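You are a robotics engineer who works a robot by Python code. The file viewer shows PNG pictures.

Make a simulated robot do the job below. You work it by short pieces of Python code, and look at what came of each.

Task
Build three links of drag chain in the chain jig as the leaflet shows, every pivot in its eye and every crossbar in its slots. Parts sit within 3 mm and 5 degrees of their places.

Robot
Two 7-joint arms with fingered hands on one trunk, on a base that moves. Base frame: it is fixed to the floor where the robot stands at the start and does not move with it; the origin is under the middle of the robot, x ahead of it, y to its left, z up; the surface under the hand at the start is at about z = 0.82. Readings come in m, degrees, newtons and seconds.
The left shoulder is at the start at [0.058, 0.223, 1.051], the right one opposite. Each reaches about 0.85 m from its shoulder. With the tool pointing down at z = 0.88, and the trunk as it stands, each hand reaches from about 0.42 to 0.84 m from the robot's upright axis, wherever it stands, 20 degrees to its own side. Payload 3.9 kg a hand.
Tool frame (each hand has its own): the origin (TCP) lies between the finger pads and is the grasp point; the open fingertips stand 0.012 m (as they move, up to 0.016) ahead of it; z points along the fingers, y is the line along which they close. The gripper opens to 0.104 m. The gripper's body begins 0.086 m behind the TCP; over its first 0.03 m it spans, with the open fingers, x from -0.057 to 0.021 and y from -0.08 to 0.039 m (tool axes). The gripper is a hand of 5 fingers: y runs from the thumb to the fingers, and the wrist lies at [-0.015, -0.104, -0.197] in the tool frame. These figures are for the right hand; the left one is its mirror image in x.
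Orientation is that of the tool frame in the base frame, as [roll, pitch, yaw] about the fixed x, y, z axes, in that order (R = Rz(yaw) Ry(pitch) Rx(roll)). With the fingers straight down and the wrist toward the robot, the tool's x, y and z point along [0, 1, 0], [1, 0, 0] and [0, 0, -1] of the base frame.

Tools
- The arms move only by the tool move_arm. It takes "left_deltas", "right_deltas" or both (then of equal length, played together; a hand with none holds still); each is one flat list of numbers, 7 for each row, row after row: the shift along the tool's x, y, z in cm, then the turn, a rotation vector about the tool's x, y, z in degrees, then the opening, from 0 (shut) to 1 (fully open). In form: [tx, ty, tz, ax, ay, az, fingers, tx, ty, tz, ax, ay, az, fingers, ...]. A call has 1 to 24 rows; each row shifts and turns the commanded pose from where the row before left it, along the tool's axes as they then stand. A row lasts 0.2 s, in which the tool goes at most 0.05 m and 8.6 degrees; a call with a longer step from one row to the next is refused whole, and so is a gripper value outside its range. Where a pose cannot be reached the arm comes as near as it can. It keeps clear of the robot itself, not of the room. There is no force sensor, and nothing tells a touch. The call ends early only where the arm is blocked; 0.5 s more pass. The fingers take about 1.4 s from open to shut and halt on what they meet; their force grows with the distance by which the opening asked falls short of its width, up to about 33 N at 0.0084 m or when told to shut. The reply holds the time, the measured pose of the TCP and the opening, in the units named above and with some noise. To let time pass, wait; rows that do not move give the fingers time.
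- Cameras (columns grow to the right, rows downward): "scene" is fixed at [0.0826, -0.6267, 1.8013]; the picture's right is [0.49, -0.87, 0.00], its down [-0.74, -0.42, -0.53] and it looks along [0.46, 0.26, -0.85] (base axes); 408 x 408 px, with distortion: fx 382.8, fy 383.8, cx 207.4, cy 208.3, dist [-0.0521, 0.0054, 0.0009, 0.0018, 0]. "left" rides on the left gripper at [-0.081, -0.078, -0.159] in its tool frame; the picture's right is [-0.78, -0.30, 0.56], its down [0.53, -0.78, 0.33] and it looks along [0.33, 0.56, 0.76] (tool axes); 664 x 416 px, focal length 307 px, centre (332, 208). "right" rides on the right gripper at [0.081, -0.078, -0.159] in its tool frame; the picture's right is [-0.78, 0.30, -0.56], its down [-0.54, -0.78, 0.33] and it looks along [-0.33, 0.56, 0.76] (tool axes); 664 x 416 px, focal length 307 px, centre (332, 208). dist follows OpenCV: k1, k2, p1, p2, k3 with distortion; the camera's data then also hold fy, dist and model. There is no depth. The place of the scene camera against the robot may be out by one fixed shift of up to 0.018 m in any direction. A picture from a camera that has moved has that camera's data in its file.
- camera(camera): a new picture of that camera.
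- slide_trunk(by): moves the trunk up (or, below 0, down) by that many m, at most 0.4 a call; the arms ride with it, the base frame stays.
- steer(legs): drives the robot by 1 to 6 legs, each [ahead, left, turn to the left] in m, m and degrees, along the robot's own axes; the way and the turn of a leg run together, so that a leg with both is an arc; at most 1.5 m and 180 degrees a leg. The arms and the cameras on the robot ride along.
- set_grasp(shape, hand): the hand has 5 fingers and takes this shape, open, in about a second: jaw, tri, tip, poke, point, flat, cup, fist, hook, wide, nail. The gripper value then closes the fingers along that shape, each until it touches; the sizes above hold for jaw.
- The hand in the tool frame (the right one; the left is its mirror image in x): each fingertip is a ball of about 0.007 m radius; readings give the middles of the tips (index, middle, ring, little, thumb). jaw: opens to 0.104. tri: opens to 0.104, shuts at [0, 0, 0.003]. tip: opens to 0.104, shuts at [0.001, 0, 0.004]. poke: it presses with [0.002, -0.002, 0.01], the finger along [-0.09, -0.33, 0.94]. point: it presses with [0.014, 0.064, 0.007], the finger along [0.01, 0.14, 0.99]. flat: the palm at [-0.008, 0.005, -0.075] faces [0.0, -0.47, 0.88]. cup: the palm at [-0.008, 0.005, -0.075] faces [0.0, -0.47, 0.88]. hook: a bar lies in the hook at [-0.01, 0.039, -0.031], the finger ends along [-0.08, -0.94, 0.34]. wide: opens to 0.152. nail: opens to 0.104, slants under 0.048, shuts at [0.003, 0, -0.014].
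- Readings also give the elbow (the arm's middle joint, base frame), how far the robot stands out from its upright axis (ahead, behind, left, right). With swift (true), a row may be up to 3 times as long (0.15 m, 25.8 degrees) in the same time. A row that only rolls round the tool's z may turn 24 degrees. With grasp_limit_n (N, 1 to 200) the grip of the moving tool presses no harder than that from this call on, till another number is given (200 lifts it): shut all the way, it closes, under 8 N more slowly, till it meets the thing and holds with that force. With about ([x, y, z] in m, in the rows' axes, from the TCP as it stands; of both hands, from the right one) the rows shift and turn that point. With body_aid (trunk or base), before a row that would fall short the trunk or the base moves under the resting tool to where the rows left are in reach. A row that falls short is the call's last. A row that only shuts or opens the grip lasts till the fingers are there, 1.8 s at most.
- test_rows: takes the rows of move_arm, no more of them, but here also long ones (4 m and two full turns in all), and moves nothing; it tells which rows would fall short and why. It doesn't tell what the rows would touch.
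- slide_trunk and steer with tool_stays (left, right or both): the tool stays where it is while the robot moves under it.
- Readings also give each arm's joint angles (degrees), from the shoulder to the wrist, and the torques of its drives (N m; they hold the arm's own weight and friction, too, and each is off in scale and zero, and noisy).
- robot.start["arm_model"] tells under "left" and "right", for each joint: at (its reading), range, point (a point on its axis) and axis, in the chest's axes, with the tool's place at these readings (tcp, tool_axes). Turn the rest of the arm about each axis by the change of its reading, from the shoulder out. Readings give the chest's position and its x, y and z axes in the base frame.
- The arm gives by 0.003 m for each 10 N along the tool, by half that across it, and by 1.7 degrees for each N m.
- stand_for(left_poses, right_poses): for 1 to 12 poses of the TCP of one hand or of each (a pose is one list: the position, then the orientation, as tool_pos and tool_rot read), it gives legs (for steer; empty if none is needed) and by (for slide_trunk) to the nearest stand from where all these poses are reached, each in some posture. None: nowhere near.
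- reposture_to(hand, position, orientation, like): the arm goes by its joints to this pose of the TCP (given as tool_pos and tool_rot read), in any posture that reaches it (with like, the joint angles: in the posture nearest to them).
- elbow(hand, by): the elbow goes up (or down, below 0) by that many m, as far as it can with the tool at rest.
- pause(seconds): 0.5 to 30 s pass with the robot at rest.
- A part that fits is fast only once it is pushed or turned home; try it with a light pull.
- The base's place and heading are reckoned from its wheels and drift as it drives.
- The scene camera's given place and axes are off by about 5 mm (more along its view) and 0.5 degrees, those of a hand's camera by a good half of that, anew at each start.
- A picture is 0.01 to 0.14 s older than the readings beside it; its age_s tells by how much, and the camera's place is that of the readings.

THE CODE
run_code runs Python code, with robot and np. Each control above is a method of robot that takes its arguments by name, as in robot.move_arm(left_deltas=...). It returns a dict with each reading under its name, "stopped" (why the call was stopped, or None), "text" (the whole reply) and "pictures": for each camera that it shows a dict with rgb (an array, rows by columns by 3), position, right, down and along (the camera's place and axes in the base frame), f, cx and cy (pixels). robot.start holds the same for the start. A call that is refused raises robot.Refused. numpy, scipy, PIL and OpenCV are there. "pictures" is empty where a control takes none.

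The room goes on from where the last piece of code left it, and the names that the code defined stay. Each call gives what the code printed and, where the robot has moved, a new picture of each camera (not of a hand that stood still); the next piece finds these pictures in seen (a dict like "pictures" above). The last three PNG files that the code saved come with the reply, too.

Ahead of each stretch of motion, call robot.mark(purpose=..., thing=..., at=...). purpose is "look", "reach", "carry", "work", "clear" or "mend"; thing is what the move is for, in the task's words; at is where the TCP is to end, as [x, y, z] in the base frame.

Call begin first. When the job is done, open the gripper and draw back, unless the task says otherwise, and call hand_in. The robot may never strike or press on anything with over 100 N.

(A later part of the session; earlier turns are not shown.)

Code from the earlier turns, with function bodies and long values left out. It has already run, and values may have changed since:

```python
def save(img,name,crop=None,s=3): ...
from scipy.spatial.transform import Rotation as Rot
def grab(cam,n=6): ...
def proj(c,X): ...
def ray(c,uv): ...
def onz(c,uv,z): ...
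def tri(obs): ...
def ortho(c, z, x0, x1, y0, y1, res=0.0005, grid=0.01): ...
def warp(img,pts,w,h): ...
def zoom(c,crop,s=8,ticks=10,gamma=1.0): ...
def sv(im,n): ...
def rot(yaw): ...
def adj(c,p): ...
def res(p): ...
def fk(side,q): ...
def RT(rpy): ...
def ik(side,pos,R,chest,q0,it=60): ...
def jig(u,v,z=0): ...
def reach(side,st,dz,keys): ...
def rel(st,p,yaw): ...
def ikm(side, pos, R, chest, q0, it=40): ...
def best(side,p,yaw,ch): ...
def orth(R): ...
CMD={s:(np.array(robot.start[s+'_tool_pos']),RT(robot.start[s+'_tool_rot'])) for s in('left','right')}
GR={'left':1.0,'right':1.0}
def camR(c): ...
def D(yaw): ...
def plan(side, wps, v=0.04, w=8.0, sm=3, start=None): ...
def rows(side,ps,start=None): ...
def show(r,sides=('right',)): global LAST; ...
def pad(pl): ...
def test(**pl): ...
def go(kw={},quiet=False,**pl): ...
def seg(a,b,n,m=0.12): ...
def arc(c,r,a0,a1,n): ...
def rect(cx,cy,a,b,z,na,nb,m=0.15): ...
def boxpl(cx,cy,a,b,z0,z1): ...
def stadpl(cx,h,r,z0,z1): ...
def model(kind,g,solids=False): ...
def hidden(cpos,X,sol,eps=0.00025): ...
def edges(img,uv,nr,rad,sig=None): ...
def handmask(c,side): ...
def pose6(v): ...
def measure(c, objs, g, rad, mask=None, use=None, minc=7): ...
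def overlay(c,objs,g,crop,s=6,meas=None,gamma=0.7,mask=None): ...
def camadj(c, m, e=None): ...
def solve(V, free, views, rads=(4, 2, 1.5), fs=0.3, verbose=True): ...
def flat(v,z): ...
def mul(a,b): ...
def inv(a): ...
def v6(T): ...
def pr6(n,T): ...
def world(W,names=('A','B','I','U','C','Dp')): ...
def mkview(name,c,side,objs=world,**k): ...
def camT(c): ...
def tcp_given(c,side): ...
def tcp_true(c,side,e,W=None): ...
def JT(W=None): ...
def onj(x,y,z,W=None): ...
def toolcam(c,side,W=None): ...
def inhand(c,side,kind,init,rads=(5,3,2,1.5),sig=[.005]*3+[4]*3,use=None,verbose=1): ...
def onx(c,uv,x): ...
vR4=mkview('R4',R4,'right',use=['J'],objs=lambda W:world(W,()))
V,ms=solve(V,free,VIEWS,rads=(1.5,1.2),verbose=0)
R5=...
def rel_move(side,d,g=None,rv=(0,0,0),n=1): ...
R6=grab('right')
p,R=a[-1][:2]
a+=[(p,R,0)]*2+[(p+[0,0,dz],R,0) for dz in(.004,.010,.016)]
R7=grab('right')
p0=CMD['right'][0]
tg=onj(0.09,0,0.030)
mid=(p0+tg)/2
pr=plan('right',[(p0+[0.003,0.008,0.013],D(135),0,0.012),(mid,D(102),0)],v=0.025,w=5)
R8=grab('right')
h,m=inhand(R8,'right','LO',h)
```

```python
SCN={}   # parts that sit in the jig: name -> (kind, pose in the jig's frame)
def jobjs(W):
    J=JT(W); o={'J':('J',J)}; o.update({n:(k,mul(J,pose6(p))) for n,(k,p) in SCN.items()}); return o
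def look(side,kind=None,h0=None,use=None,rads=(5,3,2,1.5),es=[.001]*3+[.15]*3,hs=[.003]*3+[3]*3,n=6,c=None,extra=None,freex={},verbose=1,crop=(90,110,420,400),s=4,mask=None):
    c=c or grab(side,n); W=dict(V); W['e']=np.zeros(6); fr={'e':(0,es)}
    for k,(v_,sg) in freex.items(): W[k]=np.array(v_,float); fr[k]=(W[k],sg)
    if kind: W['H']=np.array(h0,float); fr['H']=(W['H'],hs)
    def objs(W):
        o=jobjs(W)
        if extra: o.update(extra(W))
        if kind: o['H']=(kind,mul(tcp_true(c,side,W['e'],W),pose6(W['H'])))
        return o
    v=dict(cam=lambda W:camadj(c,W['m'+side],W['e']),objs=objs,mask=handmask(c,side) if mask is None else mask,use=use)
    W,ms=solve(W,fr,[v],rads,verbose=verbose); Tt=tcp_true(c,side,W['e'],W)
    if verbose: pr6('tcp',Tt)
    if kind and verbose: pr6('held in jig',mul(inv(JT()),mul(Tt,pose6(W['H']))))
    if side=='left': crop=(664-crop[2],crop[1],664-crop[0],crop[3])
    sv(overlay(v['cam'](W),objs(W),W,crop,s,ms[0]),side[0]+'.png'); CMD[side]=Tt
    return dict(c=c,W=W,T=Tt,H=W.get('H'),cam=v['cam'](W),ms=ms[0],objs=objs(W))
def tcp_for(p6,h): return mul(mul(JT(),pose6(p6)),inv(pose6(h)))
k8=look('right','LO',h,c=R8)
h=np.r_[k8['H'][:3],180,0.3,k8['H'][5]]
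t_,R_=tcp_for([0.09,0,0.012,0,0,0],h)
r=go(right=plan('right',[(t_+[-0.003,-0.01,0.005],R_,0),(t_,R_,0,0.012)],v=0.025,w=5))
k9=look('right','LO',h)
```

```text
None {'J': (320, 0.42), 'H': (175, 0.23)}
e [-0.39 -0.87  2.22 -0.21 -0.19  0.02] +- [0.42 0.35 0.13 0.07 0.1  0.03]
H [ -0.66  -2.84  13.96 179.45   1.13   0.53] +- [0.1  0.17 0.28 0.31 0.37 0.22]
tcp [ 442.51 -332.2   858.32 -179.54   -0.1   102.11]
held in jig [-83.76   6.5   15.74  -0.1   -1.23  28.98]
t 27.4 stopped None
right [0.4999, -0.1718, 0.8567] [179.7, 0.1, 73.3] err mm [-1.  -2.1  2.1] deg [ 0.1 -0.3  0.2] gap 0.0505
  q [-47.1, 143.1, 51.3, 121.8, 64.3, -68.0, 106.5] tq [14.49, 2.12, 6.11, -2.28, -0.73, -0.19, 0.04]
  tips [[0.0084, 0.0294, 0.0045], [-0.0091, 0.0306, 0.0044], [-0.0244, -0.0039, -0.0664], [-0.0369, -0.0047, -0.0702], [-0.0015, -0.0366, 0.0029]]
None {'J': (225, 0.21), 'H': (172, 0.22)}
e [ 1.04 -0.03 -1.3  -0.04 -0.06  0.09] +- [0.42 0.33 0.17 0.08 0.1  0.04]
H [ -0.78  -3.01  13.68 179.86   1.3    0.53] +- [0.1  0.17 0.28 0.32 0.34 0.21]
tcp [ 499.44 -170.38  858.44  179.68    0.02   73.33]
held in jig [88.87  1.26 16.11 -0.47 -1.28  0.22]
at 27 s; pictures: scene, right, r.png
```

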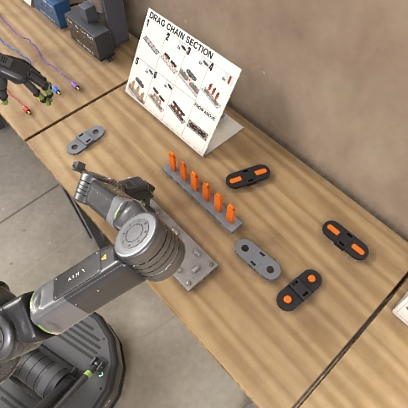

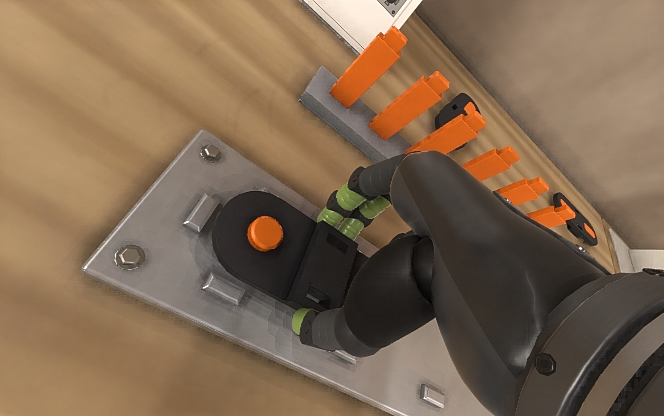

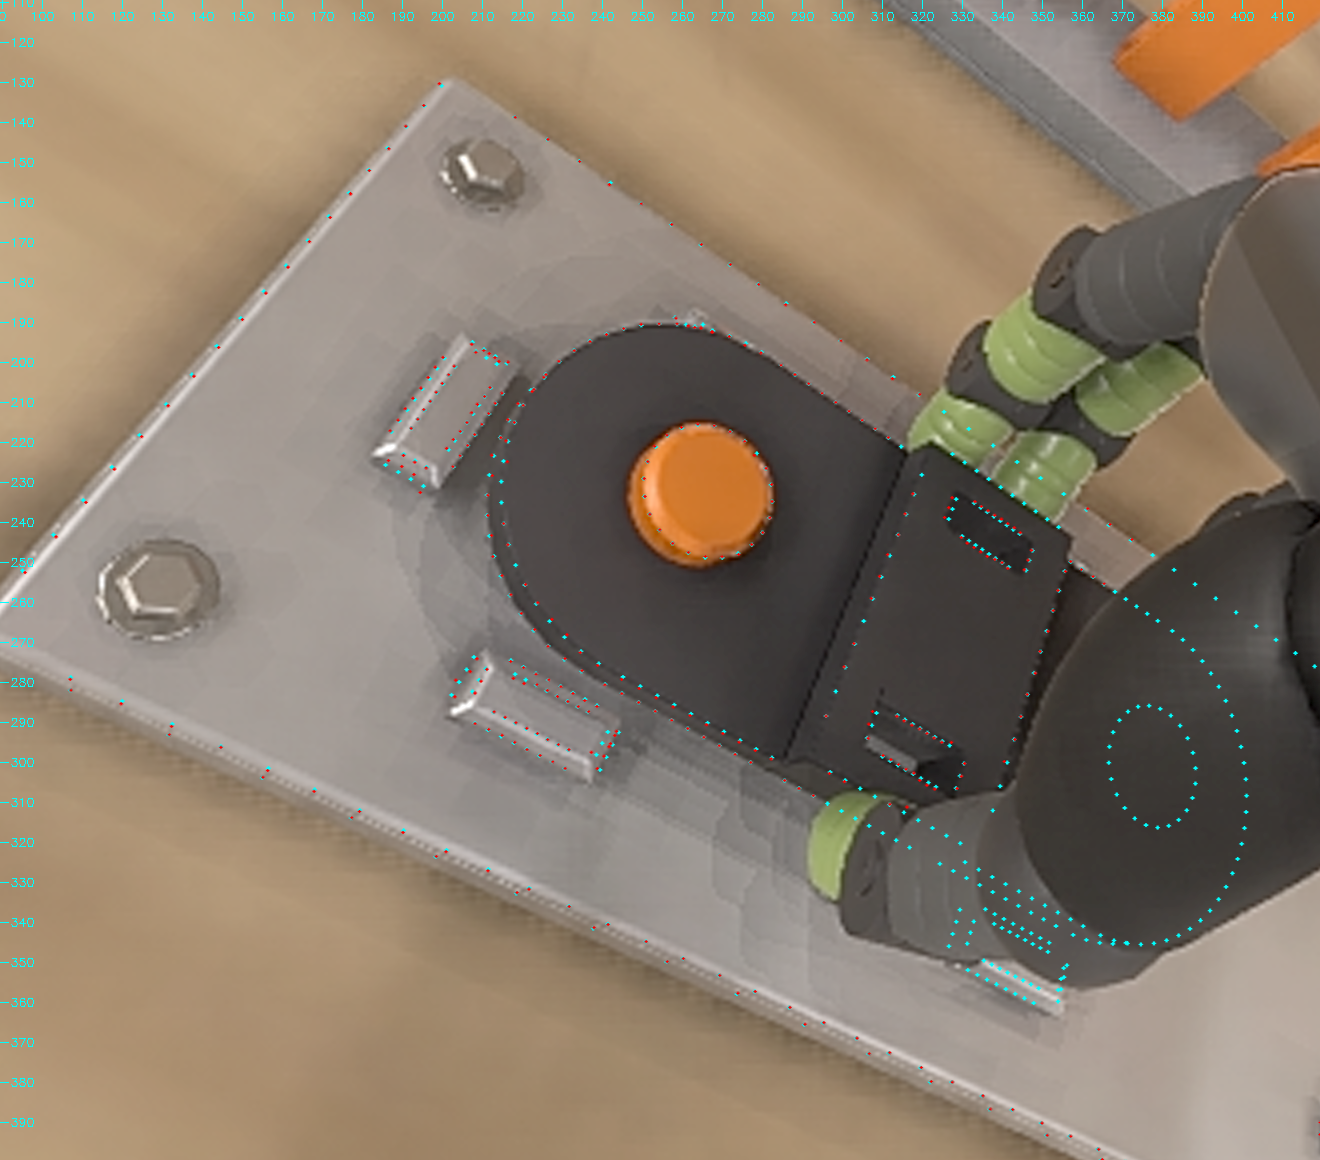

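```python
h=k9['H'].copy(); h[3]=180; h[4]=0.6
t_,R_=tcp_for([0.09,0,0.0065,0,0,0],h)
r=go(right=plan('right',[(t_,R_,0)],v=0.005,sm=1))
k10=look('right','LO',k9['H'])
```

```text
t 28.2 stopped None
right [0.5012, -0.1682, 0.8472] [-179.9, 0.5, 72.7] err mm [ 0.1  1.4 -1.6] deg [ 0.1  0.1 -0.4] gap 0.0504
  q [-48.5, 144.2, 50.8, 121.0, 63.6, -67.9, 107.6] tq [15.02, 2.01, 6.09, -3.07, -0.61, -0.23, 0.04]
  tips [[0.0084, 0.0294, 0.0045], [-0.0091, 0.0306, 0.0044], [-0.0244, -0.0039, -0.0664], [-0.0369, -0.0047, -0.0702], [-0.0015, -0.0366, 0.0029]]
None {'J': (239, 0.22), 'H': (170, 0.2)}
e [ 0.44 -0.52 -1.29 -0.02 -0.07 -0.02] +- [0.4  0.31 0.15 0.08 0.1  0.04]
H [ -0.68  -3.04  13.61 180.19   2.01   0.48] +- [0.11 0.17 0.28 0.31 0.34 0.2 ]
tcp [ 500.83 -169.23  848.12 -179.91    0.39   72.86]
held in jig [90.43  0.41  5.89  0.28 -1.61 -0.22]
at 28 s; pictures: scene, right, r.png
```

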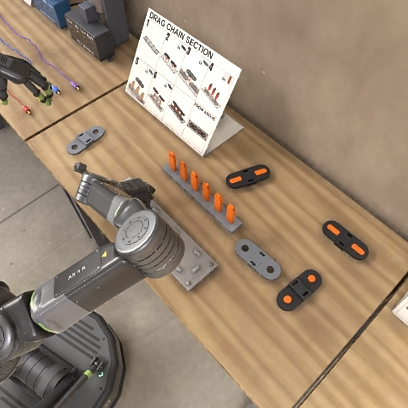

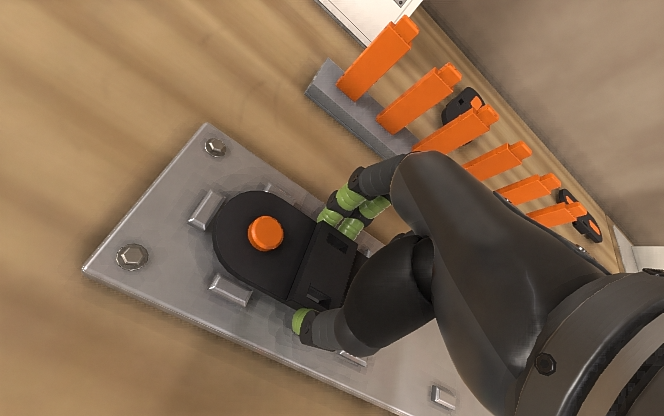

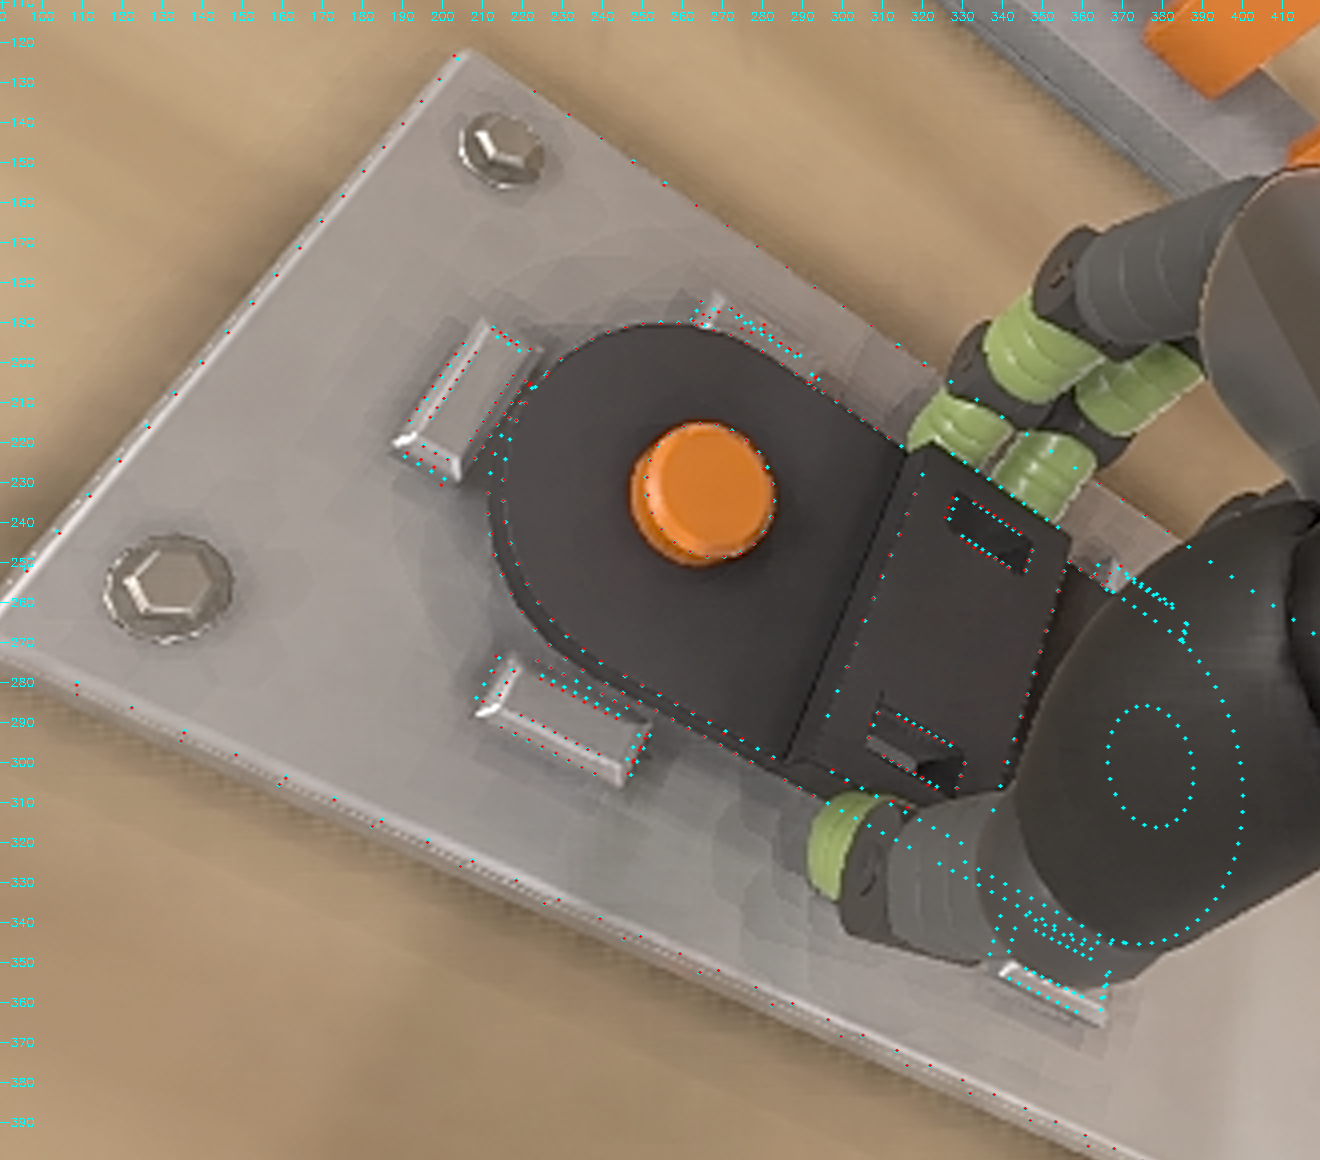

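```python
def jmove(side,d,g=None,n=2,yaw=0):
    p,R=CMD[side]; g=GR[side] if g is None else g; d=JT()[1]@np.array(d)
    return [(p+d*(k+1)/n,RT([0,0,yaw*(k+1)/n])@R,g) for k in range(n)]
r=go(right=jmove('right',[-0.0003,-0.0004,-0.0072],n=3,yaw=0.15))
k11=look('right','LO',k10['H'])
```

```text
t 29.2 stopped None
right [0.5019, -0.1706, 0.8444] [179.9, 0.6, 73.2] err mm [ 0.8 -1.   3.5] deg [-0.3 -0.1  0.2] gap 0.0498
  q [-48.9, 144.1, 50.4, 120.8, 62.9, -67.5, 107.4] tq [12.18, 3.0, 3.95, -2.75, -0.31, -0.2, -0.11]
  tips [[0.0084, 0.0294, 0.0045], [-0.0091, 0.0306, 0.0044], [-0.0244, -0.0039, -0.0664], [-0.0369, -0.0047, -0.0702], [-0.0005, -0.0371, 0.004]]
None {'J': (243, 0.36), 'H': (172, 0.19)}
e [-1.04  1.13  1.43 -0.15  0.02  0.22] +- [0.39 0.3  0.16 0.08 0.1  0.04]
H [ -0.81  -3.48  13.94 179.78   0.31   0.97] +- [0.11 0.17 0.28 0.32 0.35 0.21]
tcp [ 502.31 -170.47  842.81  179.93    0.53   73.  ]
held in jig [89.5  -0.97  0.23 -0.29  0.22 -0.56]
at 29 s; pictures: scene, right, r.png
```

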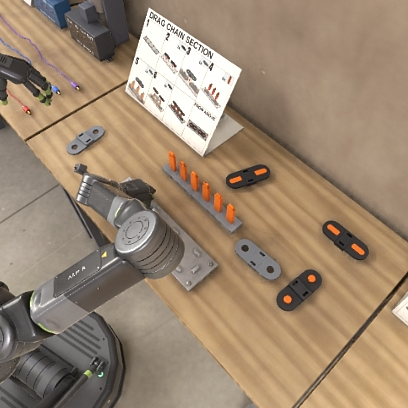

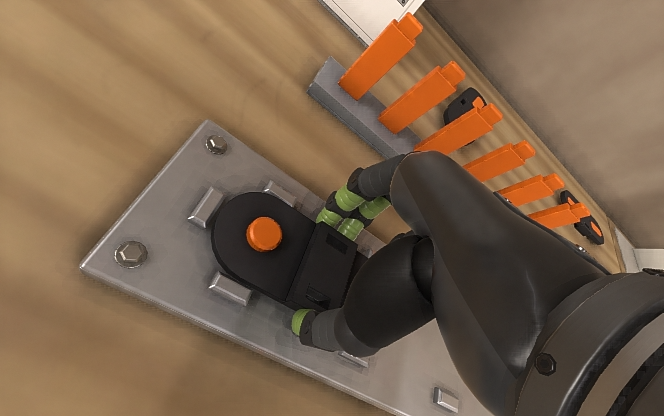

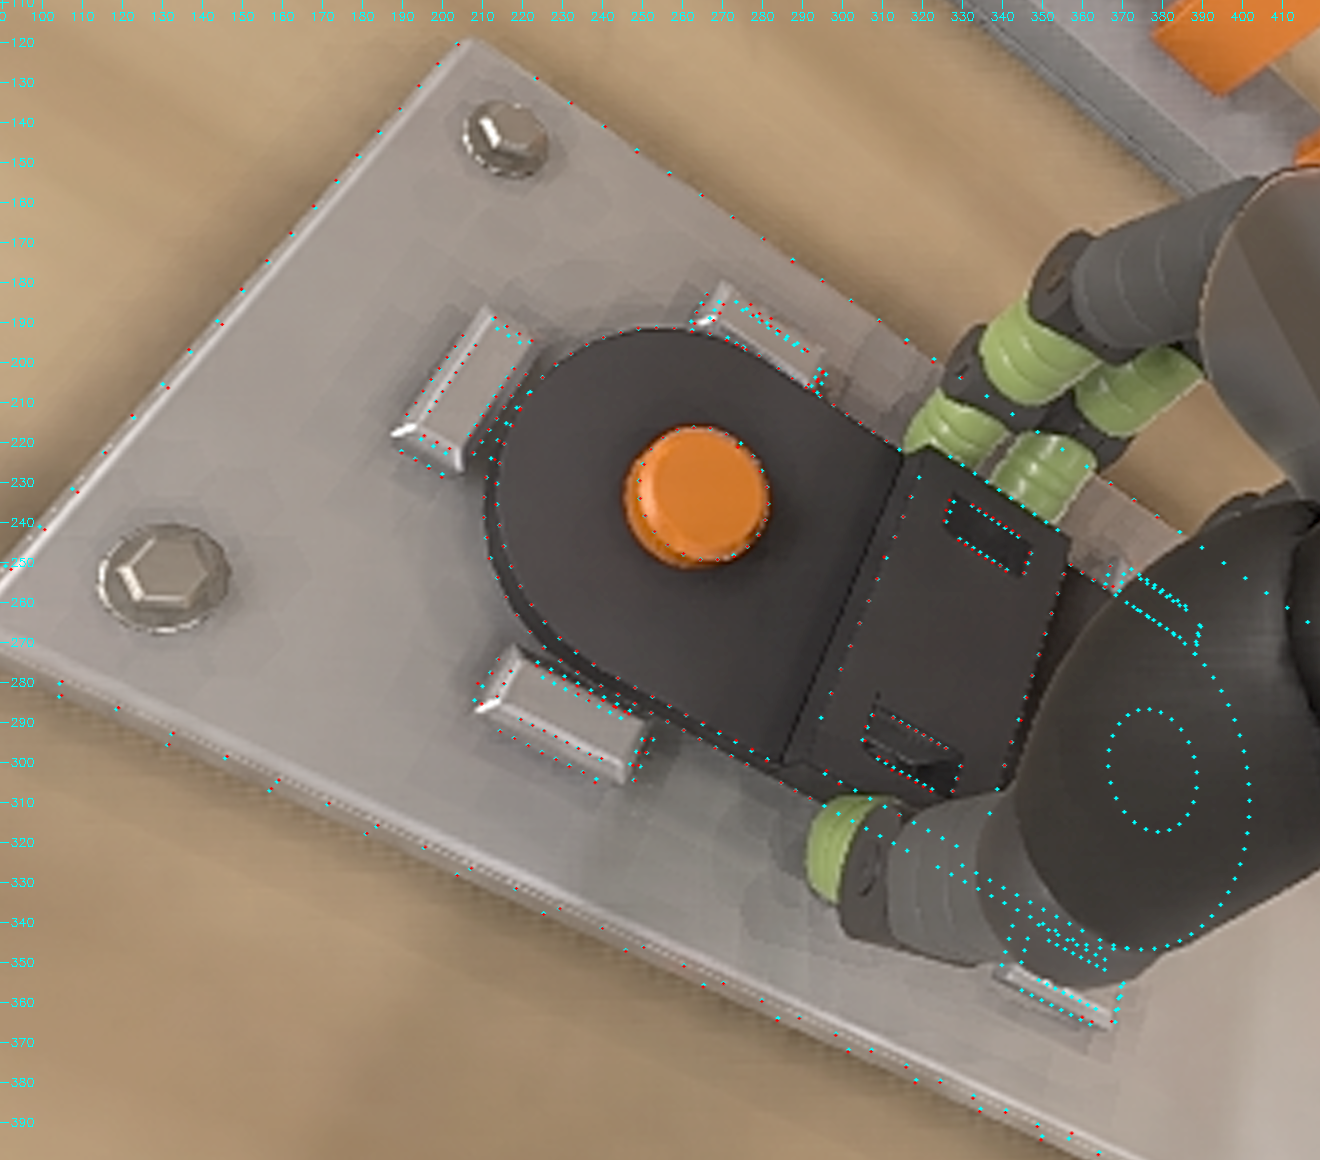

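```python
p,R=CMD['right']; p=p+[0,0,0.001]
robot.mark(purpose='clear',thing='lower outer plate',at=(p+[0,0,0.04]).tolist())
CMD['right']=(CMD['right'][0]-[0,0,0.0015],R)
r=go(right=[(p,R,0.0),(p,R,0.64)]+[(p+[0,0,z],R,0.68) for z in(.006,.018,.032,.04)])
SCN['A']=('LO',np.array([.09,0,0,0,0,0]))
k12=look('right',freex={'a':([.09,0,0],[.002,.002,1])},extra=lambda W:{'A':('LO',mul(JT(),flat(W['a'],0)))})
Bp=V['B']; tg=np.array([Bp[0],Bp[1],0.838]); p0=CMD['right'][0]
pr=plan('right',[(p0+[0,-0.03,0.015],D(68),0.7),(tg+[0,0.01,0.05],D(Bp[2]+3),0.7),(tg+[0,0,0.025],D(Bp[2]),0.7,0.02),(tg,D(Bp[2]),0.7,0.015)],v=0.04,w=7.5)
t=test(right=pr)
```

```text
t 31.7 stopped None
right [0.5012, -0.1714, 0.8829] [-180.0, 0.7, 73.3] err mm [-1.1 -0.9 -0.9] deg [-0.1  0.1  0.3] gap 0.0726
  q [-43.6, 142.8, 52.9, 120.9, 69.7, -69.3, 102.4] tq [14.24, 2.2, 6.25, -3.38, -0.59, -0.12, 0.07]
  tips [[0.0078, 0.0432, 0.004], [-0.0087, 0.0425, 0.0045], [-0.0251, -0.0062, -0.0549], [-0.0369, -0.0082, -0.0627], [-0.0005, -0.0434, 0.003]]
None {'J': (301, 0.36), 'A': (208, 0.21)}
e [-1.04  0.82  2.06 -0.06 -0.17  0.09] +- [0.42 0.36 0.16 0.08 0.1  0.05]
a [89.46  0.2   0.86] +- [0.1  0.08 0.11]
tcp [ 500.76 -170.62  881.29 -179.76    0.66   73.29]
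18 rows: every row is in reach
right fingertips at the last pose, as now bent (base frame): [[0.501, -0.723, 0.837], [0.485, -0.717, 0.837], [0.489, -0.665, 0.896], [0.478, -0.659, 0.903], [0.525, -0.641, 0.838]]
at 32 s; pictures: scene, right, r.png
```

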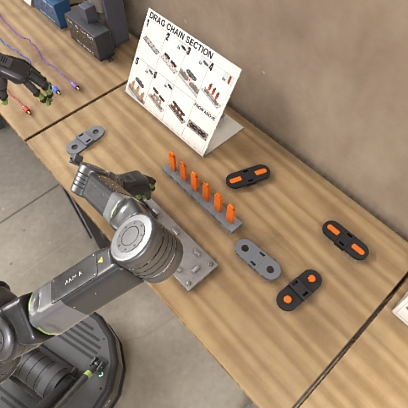

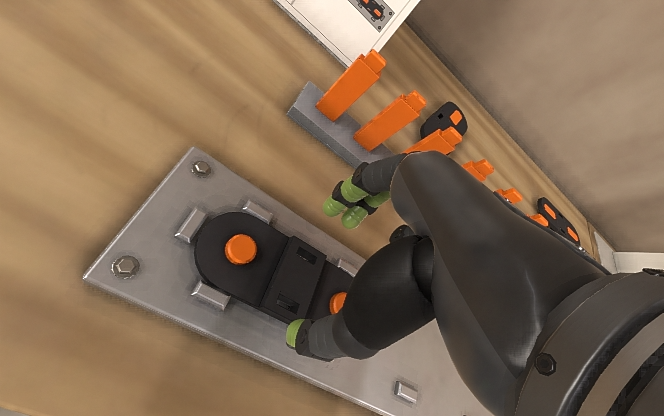

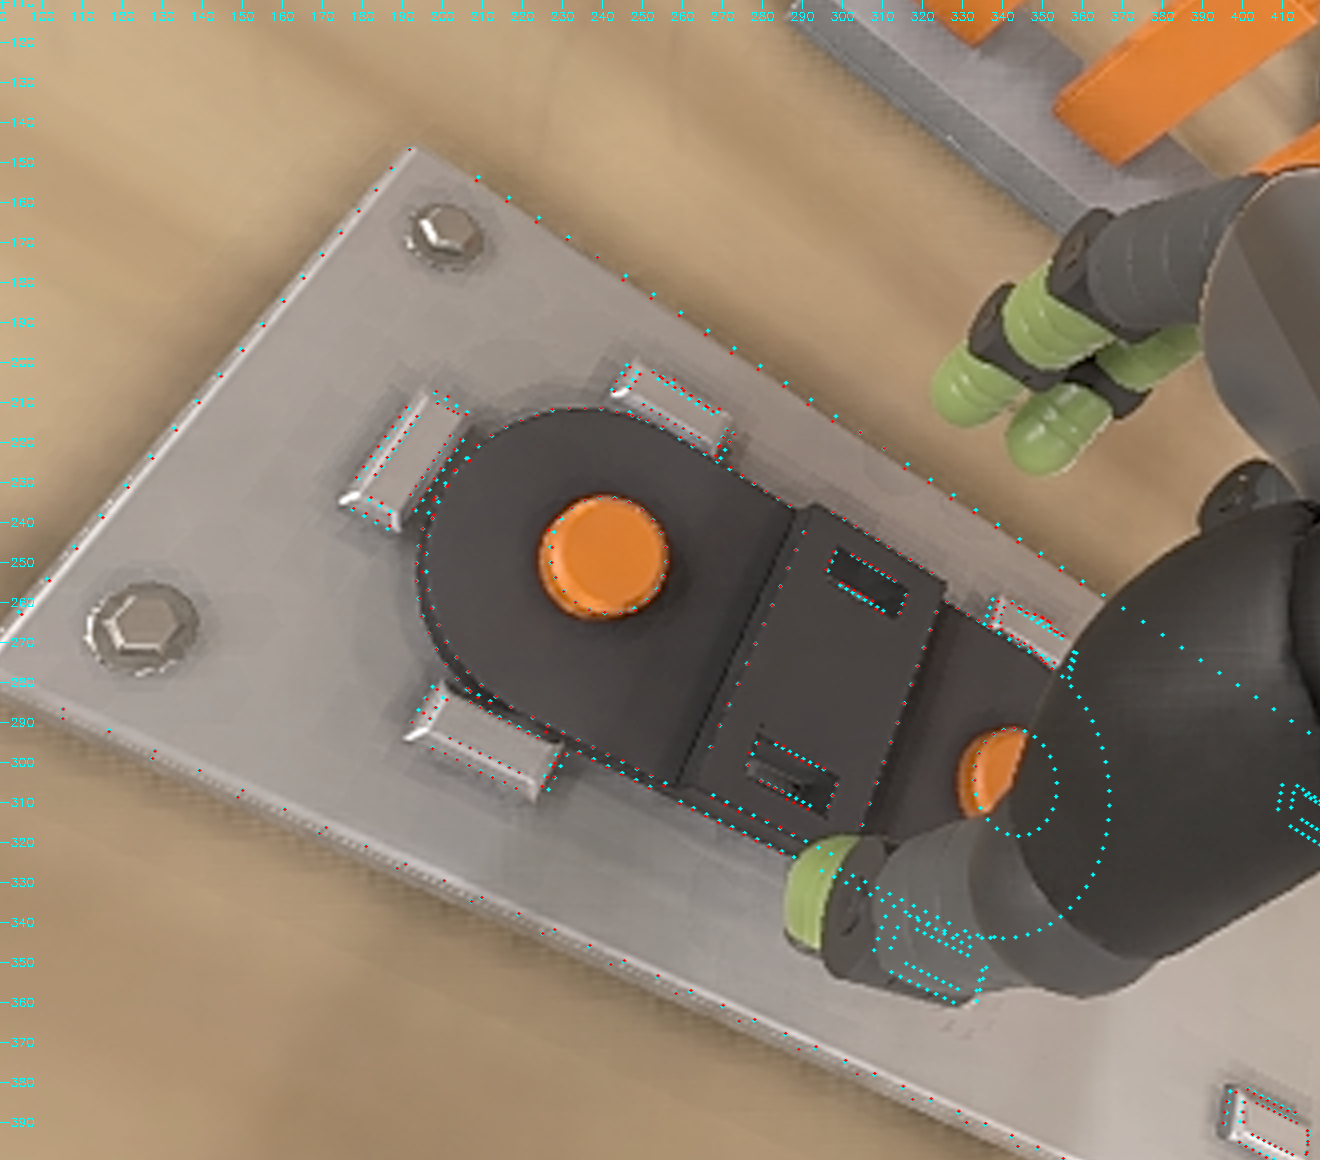

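```python
robot.mark(purpose='reach',thing='second lower outer plate',at=[Bp[0],Bp[1],0.832])
r=go(right=pr); R13=grab('right'); S13=grab('scene',10); pr6('given',tcp_given(R13,'right'))
h,m=inhand(R13,'right','LO',[0,0,.019,180,0,0],rads=(8,5,3,2,1.5))
sv(overlay(toolcam(R13,'right'),{'H':('LO',pose6(h))},V,(190,150,400,380),5,m),'r.png')
```

```text
t 36.5 stopped None
right [0.5103, -0.6802, 0.8417] [-179.9, -0.2, -21.8] err mm [ 0.2 -0.1  3.7] deg [ 0.  -0.2 -0.3] gap 0.0736
  q [-59.0, 125.7, 39.5, 48.5, 84.8, -81.5, 104.1] tq [14.9, 6.35, 3.94, -3.91, -0.74, -0.28, 0.13]
  tips [[0.0078, 0.0432, 0.004], [-0.0088, 0.0443, 0.0036], [-0.0251, -0.0062, -0.0549], [-0.0369, -0.0082, -0.0627], [-0.0003, -0.0438, 0.0024]]
given [ 508.78 -680.69  841.7  -179.83   -0.13  -21.85]
None {'H': (199, 0.19)}
H [  0.57  -2.09  22.62 179.71  -0.61   0.24] +- [0.09 0.14 0.25 0.29 0.33 0.17]
at 36 s; pictures: scene, right, r.png
```

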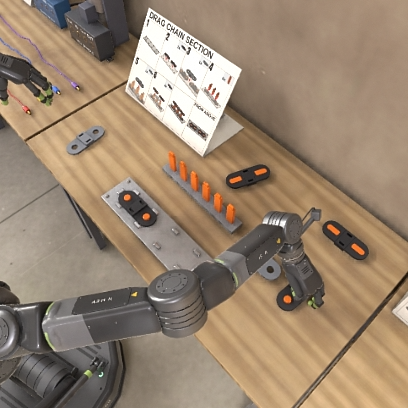

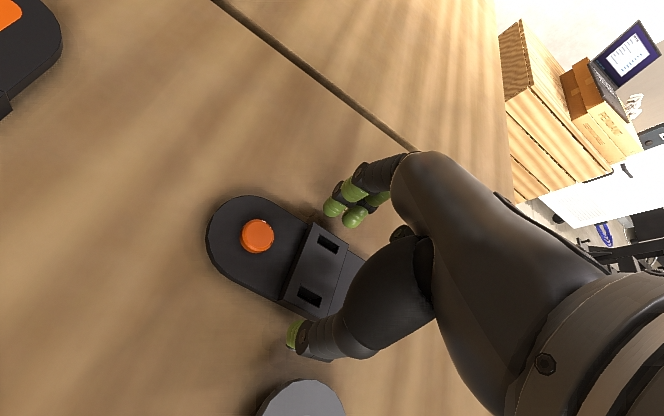

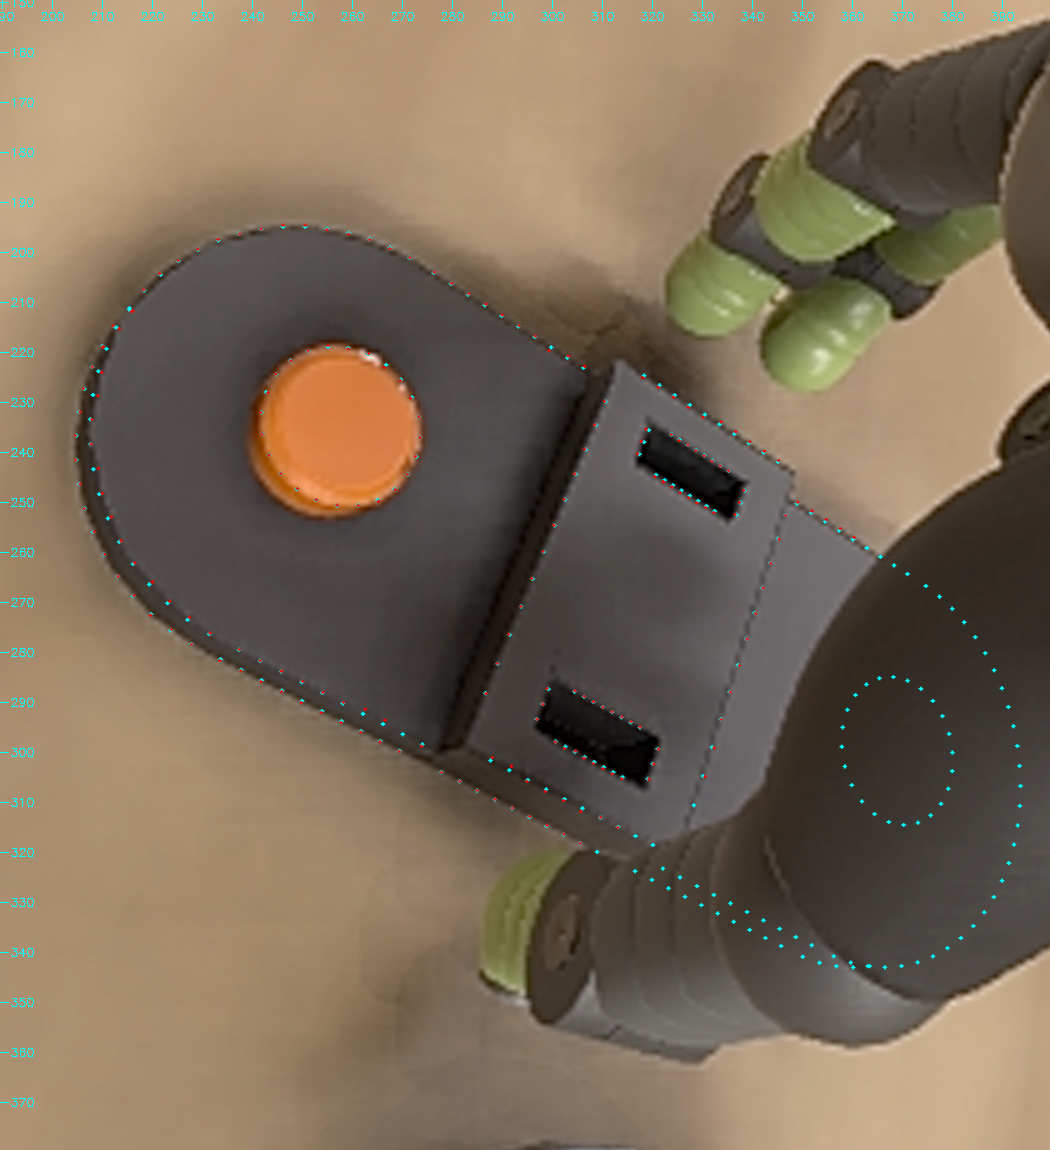

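```python
def pick(side,h,want=(-.0005,-.0023,.0138),lim=8,lift=(.004,.010,.018),g=0.64):
    d=h[:3]-np.array(want); a=rel_move(side,d,g,rv=(0,0,(h[5]+90)%180-90),n=max(2,int(np.ceil(np.linalg.norm(d)/.004)))); p,R=a[-1][:2]
    r=go(**{side:a+[(p,R,0)]},kw=dict(grasp_limit_n=lim)); return r
CMD['right']=tcp_given(R13,'right')
r=pick('right',h)
R14=grab('right'); h,m=inhand(R14,'right','LO',[-.0005,-.0023,.014,180,0,0])
if h[2]<0.0148 and r['right_finger_gap']>0.045:
    p,R=CMD['right']; robot.mark(purpose='carry',thing='second lower outer plate',at=onj(-.09,0,.014).tolist())
    r=go(right=[(p+[0,0,dz],R,0) for dz in(.001,.001,.005,.012,.022)])
    R15=grab('right'); h,m=inhand(R15,'right','LO',h)
    sv(overlay(toolcam(R15,'right'),{'H':('LO',pose6(h))},V,(190,150,400,380),5,m),'r.png')
```

```text
t 38.7 stopped None
right [0.51, -0.6813, 0.8315] [-179.9, -0.2, -21.8] err mm [ 0.3 -0.  -1.4] deg [-0.1 -0.   0.3] gap 0.0511
  q [-60.4, 126.0, 39.6, 47.9, 85.2, -80.6, 104.4] tq [14.39, 6.19, 3.73, -3.88, -0.72, -0.23, 0.09]
  tips [[0.0081, 0.0323, 0.0041], [-0.0088, 0.0321, 0.0043], [-0.025, -0.0084, -0.0581], [-0.036, -0.0079, -0.0632], [-0.0003, -0.0348, 0.0037]]
None {'H': (183, 0.16)}
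H [ -0.55  -1.59  13.95 179.98  -0.28   0.33] +- [0.09 0.16 0.23 0.3  0.3  0.18]
t 40.2 stopped None
right [0.5109, -0.6808, 0.8543] [-179.9, -0.2, -21.8] err mm [ 1.2  0.5 -0.6] deg [-0.1 -0.   0.3] gap 0.0505
  q [-57.8, 126.1, 39.4, 47.6, 84.9, -82.6, 102.8] tq [14.46, 6.83, 4.44, -4.21, -0.69, -0.21, 0.02]
  tips [[0.009, 0.0321, 0.0041], [-0.0088, 0.0321, 0.0043], [-0.0249, -0.0043, -0.0661], [-0.0372, -0.0062, -0.0703], [-0.0003, -0.0348, 0.0037]]
None {'H': (186, 0.15)}
H [ -0.3   -1.88  14.02 179.99   0.38   0.58] +- [0.09 0.15 0.22 0.28 0.3  0.18]
at 40 s; pictures: scene, right, r.png
```

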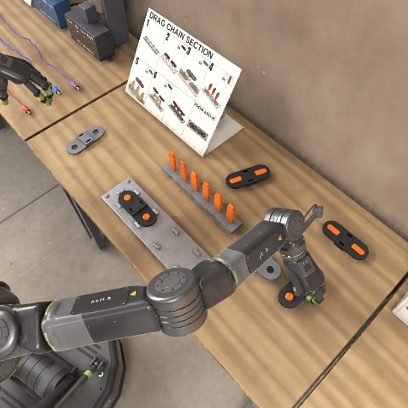

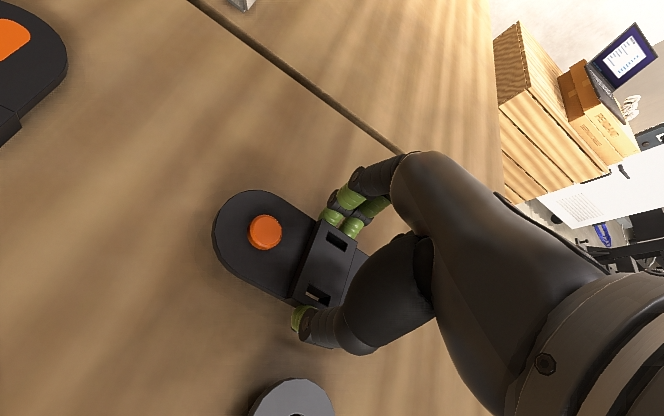

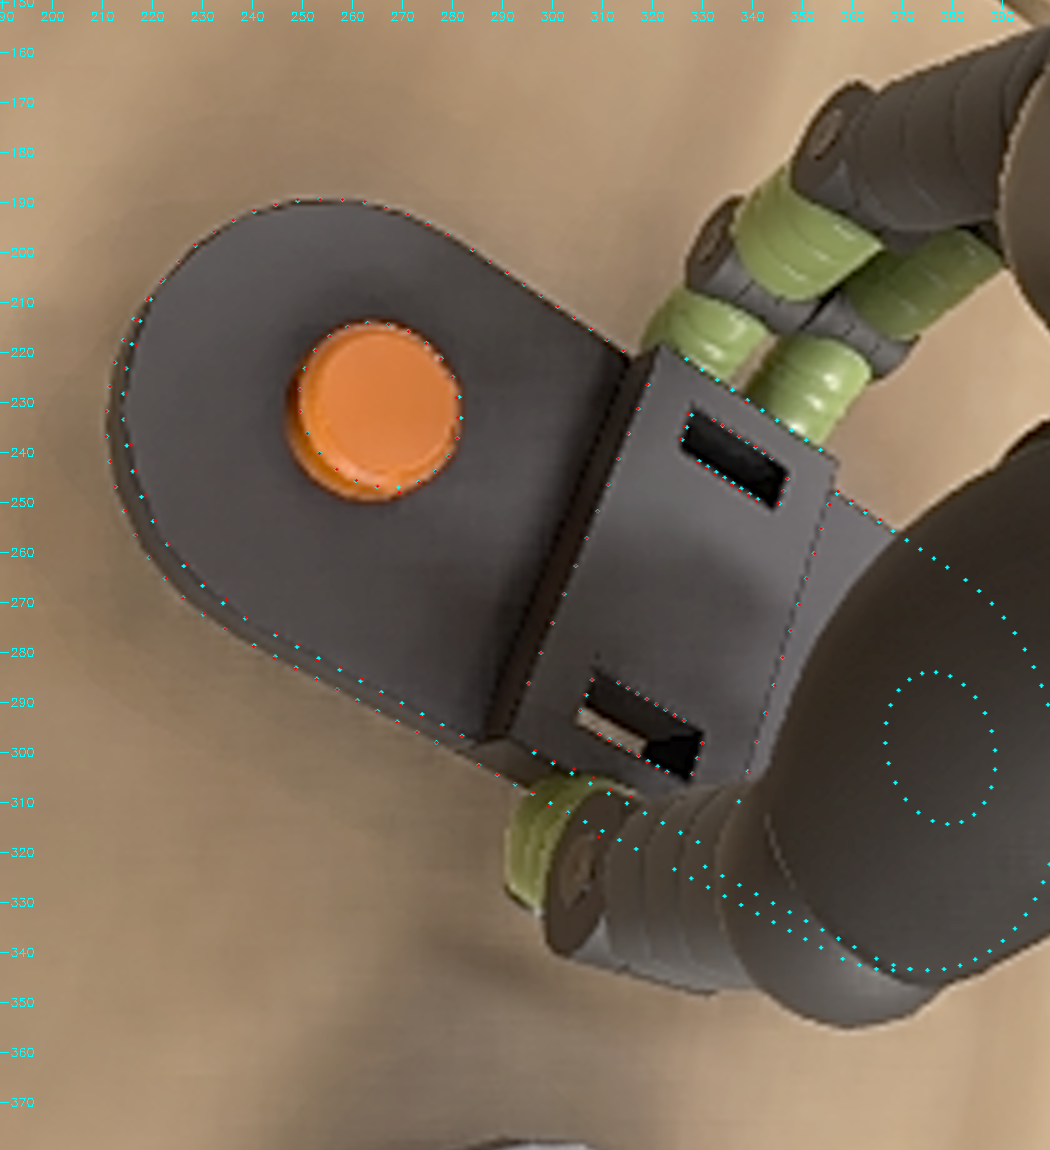

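```python
p0=CMD['right'][0]
t_,R_=tcp_for([-0.09,0,0.012,0,0,0],np.r_[h[:3],180,0.2,h[5]])
pr=plan('right',[(np.r_[p0[:2]+[-.003,.012],0.868],D(-18),0,0.015),(np.r_[t_[:2]+[0.002,-.012],0.866],R_,0),(t_,R_,0,0.01)],v=0.025,w=5.5)
t=test(right=pr)
if 'every row' in t['text']:
    r=go(right=pr)
    k16=look('right','LO',h,freex={'a':([.09,0,0],[.001,.001,1])},extra=lambda W:{'A':('LO',mul(JT(),flat(W['a'],0)))},crop=(20,40,420,416),s=3)
```

```text
22 rows: every row is in reach
right fingertips at the last pose, as now bent (base frame): [[0.479, -0.342, 0.848], [0.474, -0.36, 0.849], [0.435, -0.364, 0.919], [0.429, -0.375, 0.924], [0.412, -0.332, 0.849]]
t 45.0 stopped None
right [0.4452, -0.3408, 0.8515] [-180.0, 0.6, 73.3] err mm [-0.8  0.8 -3.2] deg [-0.4  0.1  0.1] gap 0.0498
  q [-33.1, 104.7, 37.3, 130.8, 57.1, -67.1, 77.8] tq [8.55, 8.7, 6.79, -1.12, -0.79, 0.21, 0.16]
  tips [[0.0074, 0.032, 0.004], [-0.0088, 0.0321, 0.0043], [-0.0249, -0.0043, -0.0661], [-0.0372, -0.0062, -0.0703], [-0.0003, -0.0348, 0.0037]]
None {'J': (257, 0.34), 'A': (151, 0.17), 'H': (174, 0.23)}
e [-1.35 -0.7  -0.47 -0.32  0.3  -0.15] +- [0.31 0.3  0.17 0.08 0.09 0.05]
a [89.99  0.39  0.74] +- [0.09 0.09 0.11]
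H [ -0.36  -1.57  14.08 180.24   0.77   0.07] +- [0.1  0.17 0.27 0.3  0.35 0.21]
tcp [ 443.98 -340.43  852.1  -179.79    0.96   73.26]
held in jig [-89.77   1.99   9.39   0.45   0.19   0.6 ]
at 45 s; pictures: scene, right, r.png
```

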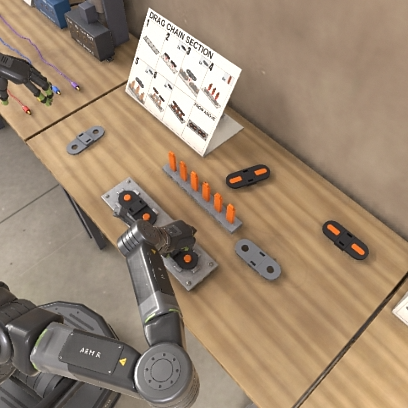

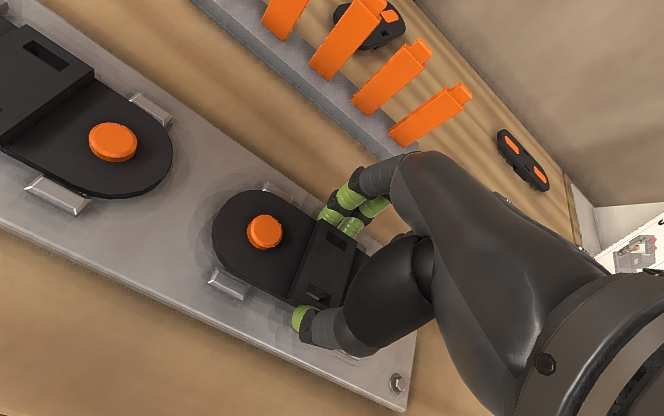

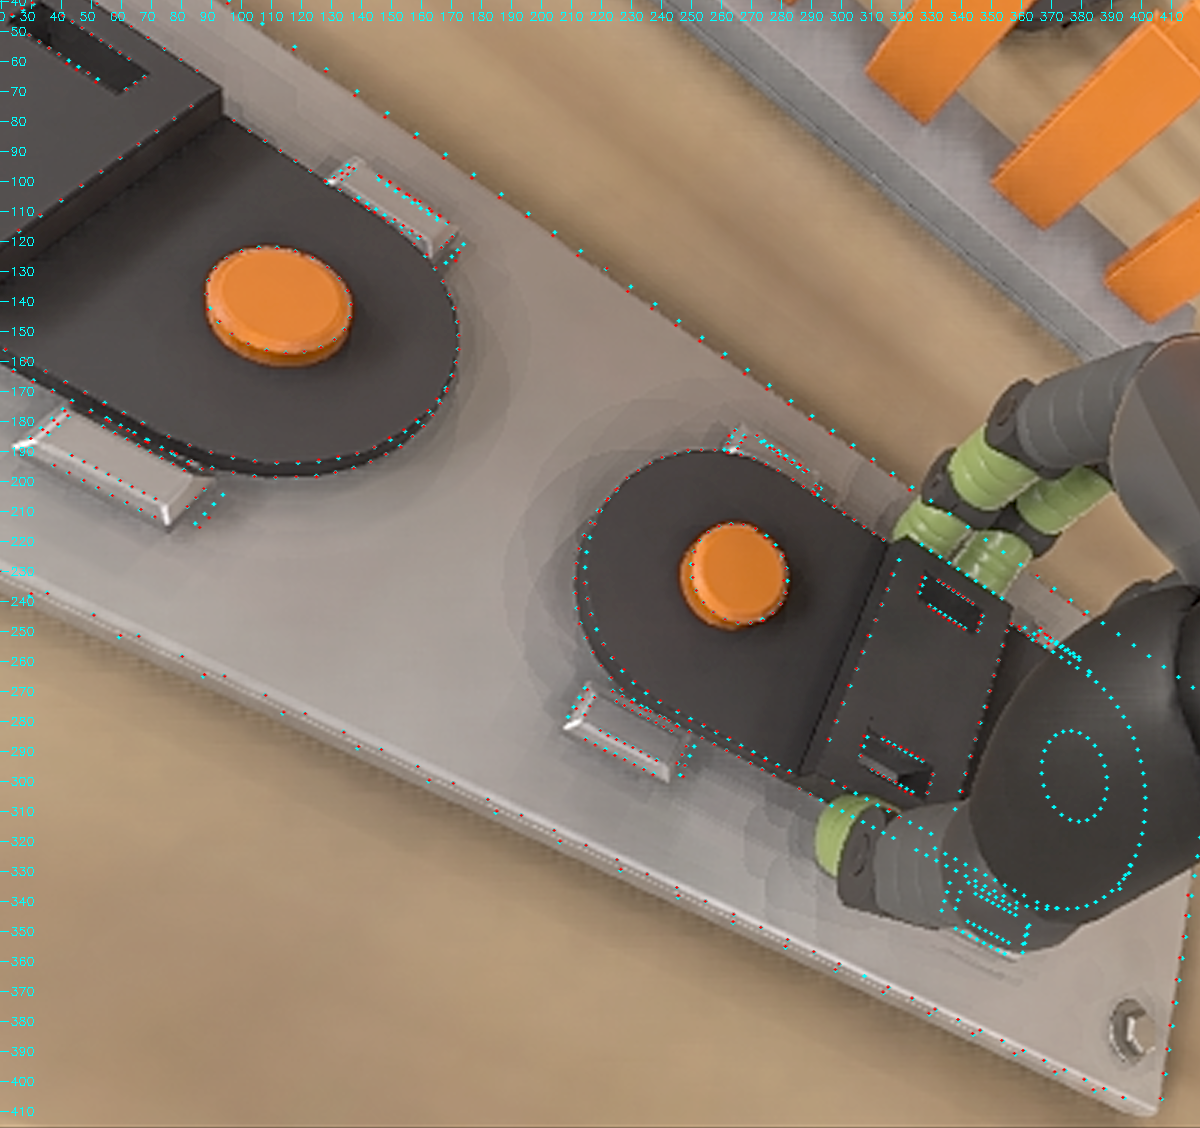

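```python
def pj(c,uv,z): # ray onto a level of the jig
    J=JT(); return (J[1].T@(onz(c,uv,J[0][2]+z)-J[0]))[:2]*1000
pts={ # guide: (centre, along x?), top corners NL NR FL FR, lower corners
'E':[(187.2,227.2),(196.2,231.5),(204.5,200.8),(213,206),(181.8,228.5),(197,237),(202.5,198.8),None],
'N':[(206.5,289.8),(234.3,302.7),(211.7,280.5),(239.5,293),(201.5,291.8),(235.3,307.5),(209.8,277),(242.7,292.5)],
'F':[(256.8,199.2),(277.7,212.5),(261,193),(281.5,206.5),(252.5,200.8),(279,217),(259.5,190.5),(284.3,206.7)]}
c=vR4['cam'](V)
for k,v in pts.items(): print(k,[np.round(pj(c,uv,.0045 if i<4 else .0027),1) for i,uv in enumerate(v) if uv])
sv(zoom(k16['c'],(10,80,190,230),7,gamma=0.8)[0],'r.png')
sv(zoom(k16['c'],(195,170,310,310),8,gamma=0.8)[0],'r2.png')
sv(zoom(k12['c'],(165,190,290,320),9,gamma=0.6)[0],'r3.png')
```

```text
E [array([171.2,   8.9]), array([165.7,   8.6]), array([171.6, -11.3]), array([165.6, -11.2]), array([173.3,  10.5]), array([163.5,  10.6]), array([173.2, -12.6])]
N [array([143.5,  35.7]), array([125.6,  35.4]), array([143.5,  29.8]), array([125.4,  29.1]), array([145.2,  37.5]), array([123.3,  37.2]), array([145.2,  28.1]), array([123.3,  27.6])]
F [array([143.8, -32.4]), array([126.3, -32.3]), array([143.3, -38.5]), array([125.7, -38.2]), array([145.5, -30.5]), array([123.5, -30.8]), array([144.8, -40.6]), array([123.3, -40.5])]
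at 45 s; pictures: r.png, r2.png, r3.png
```

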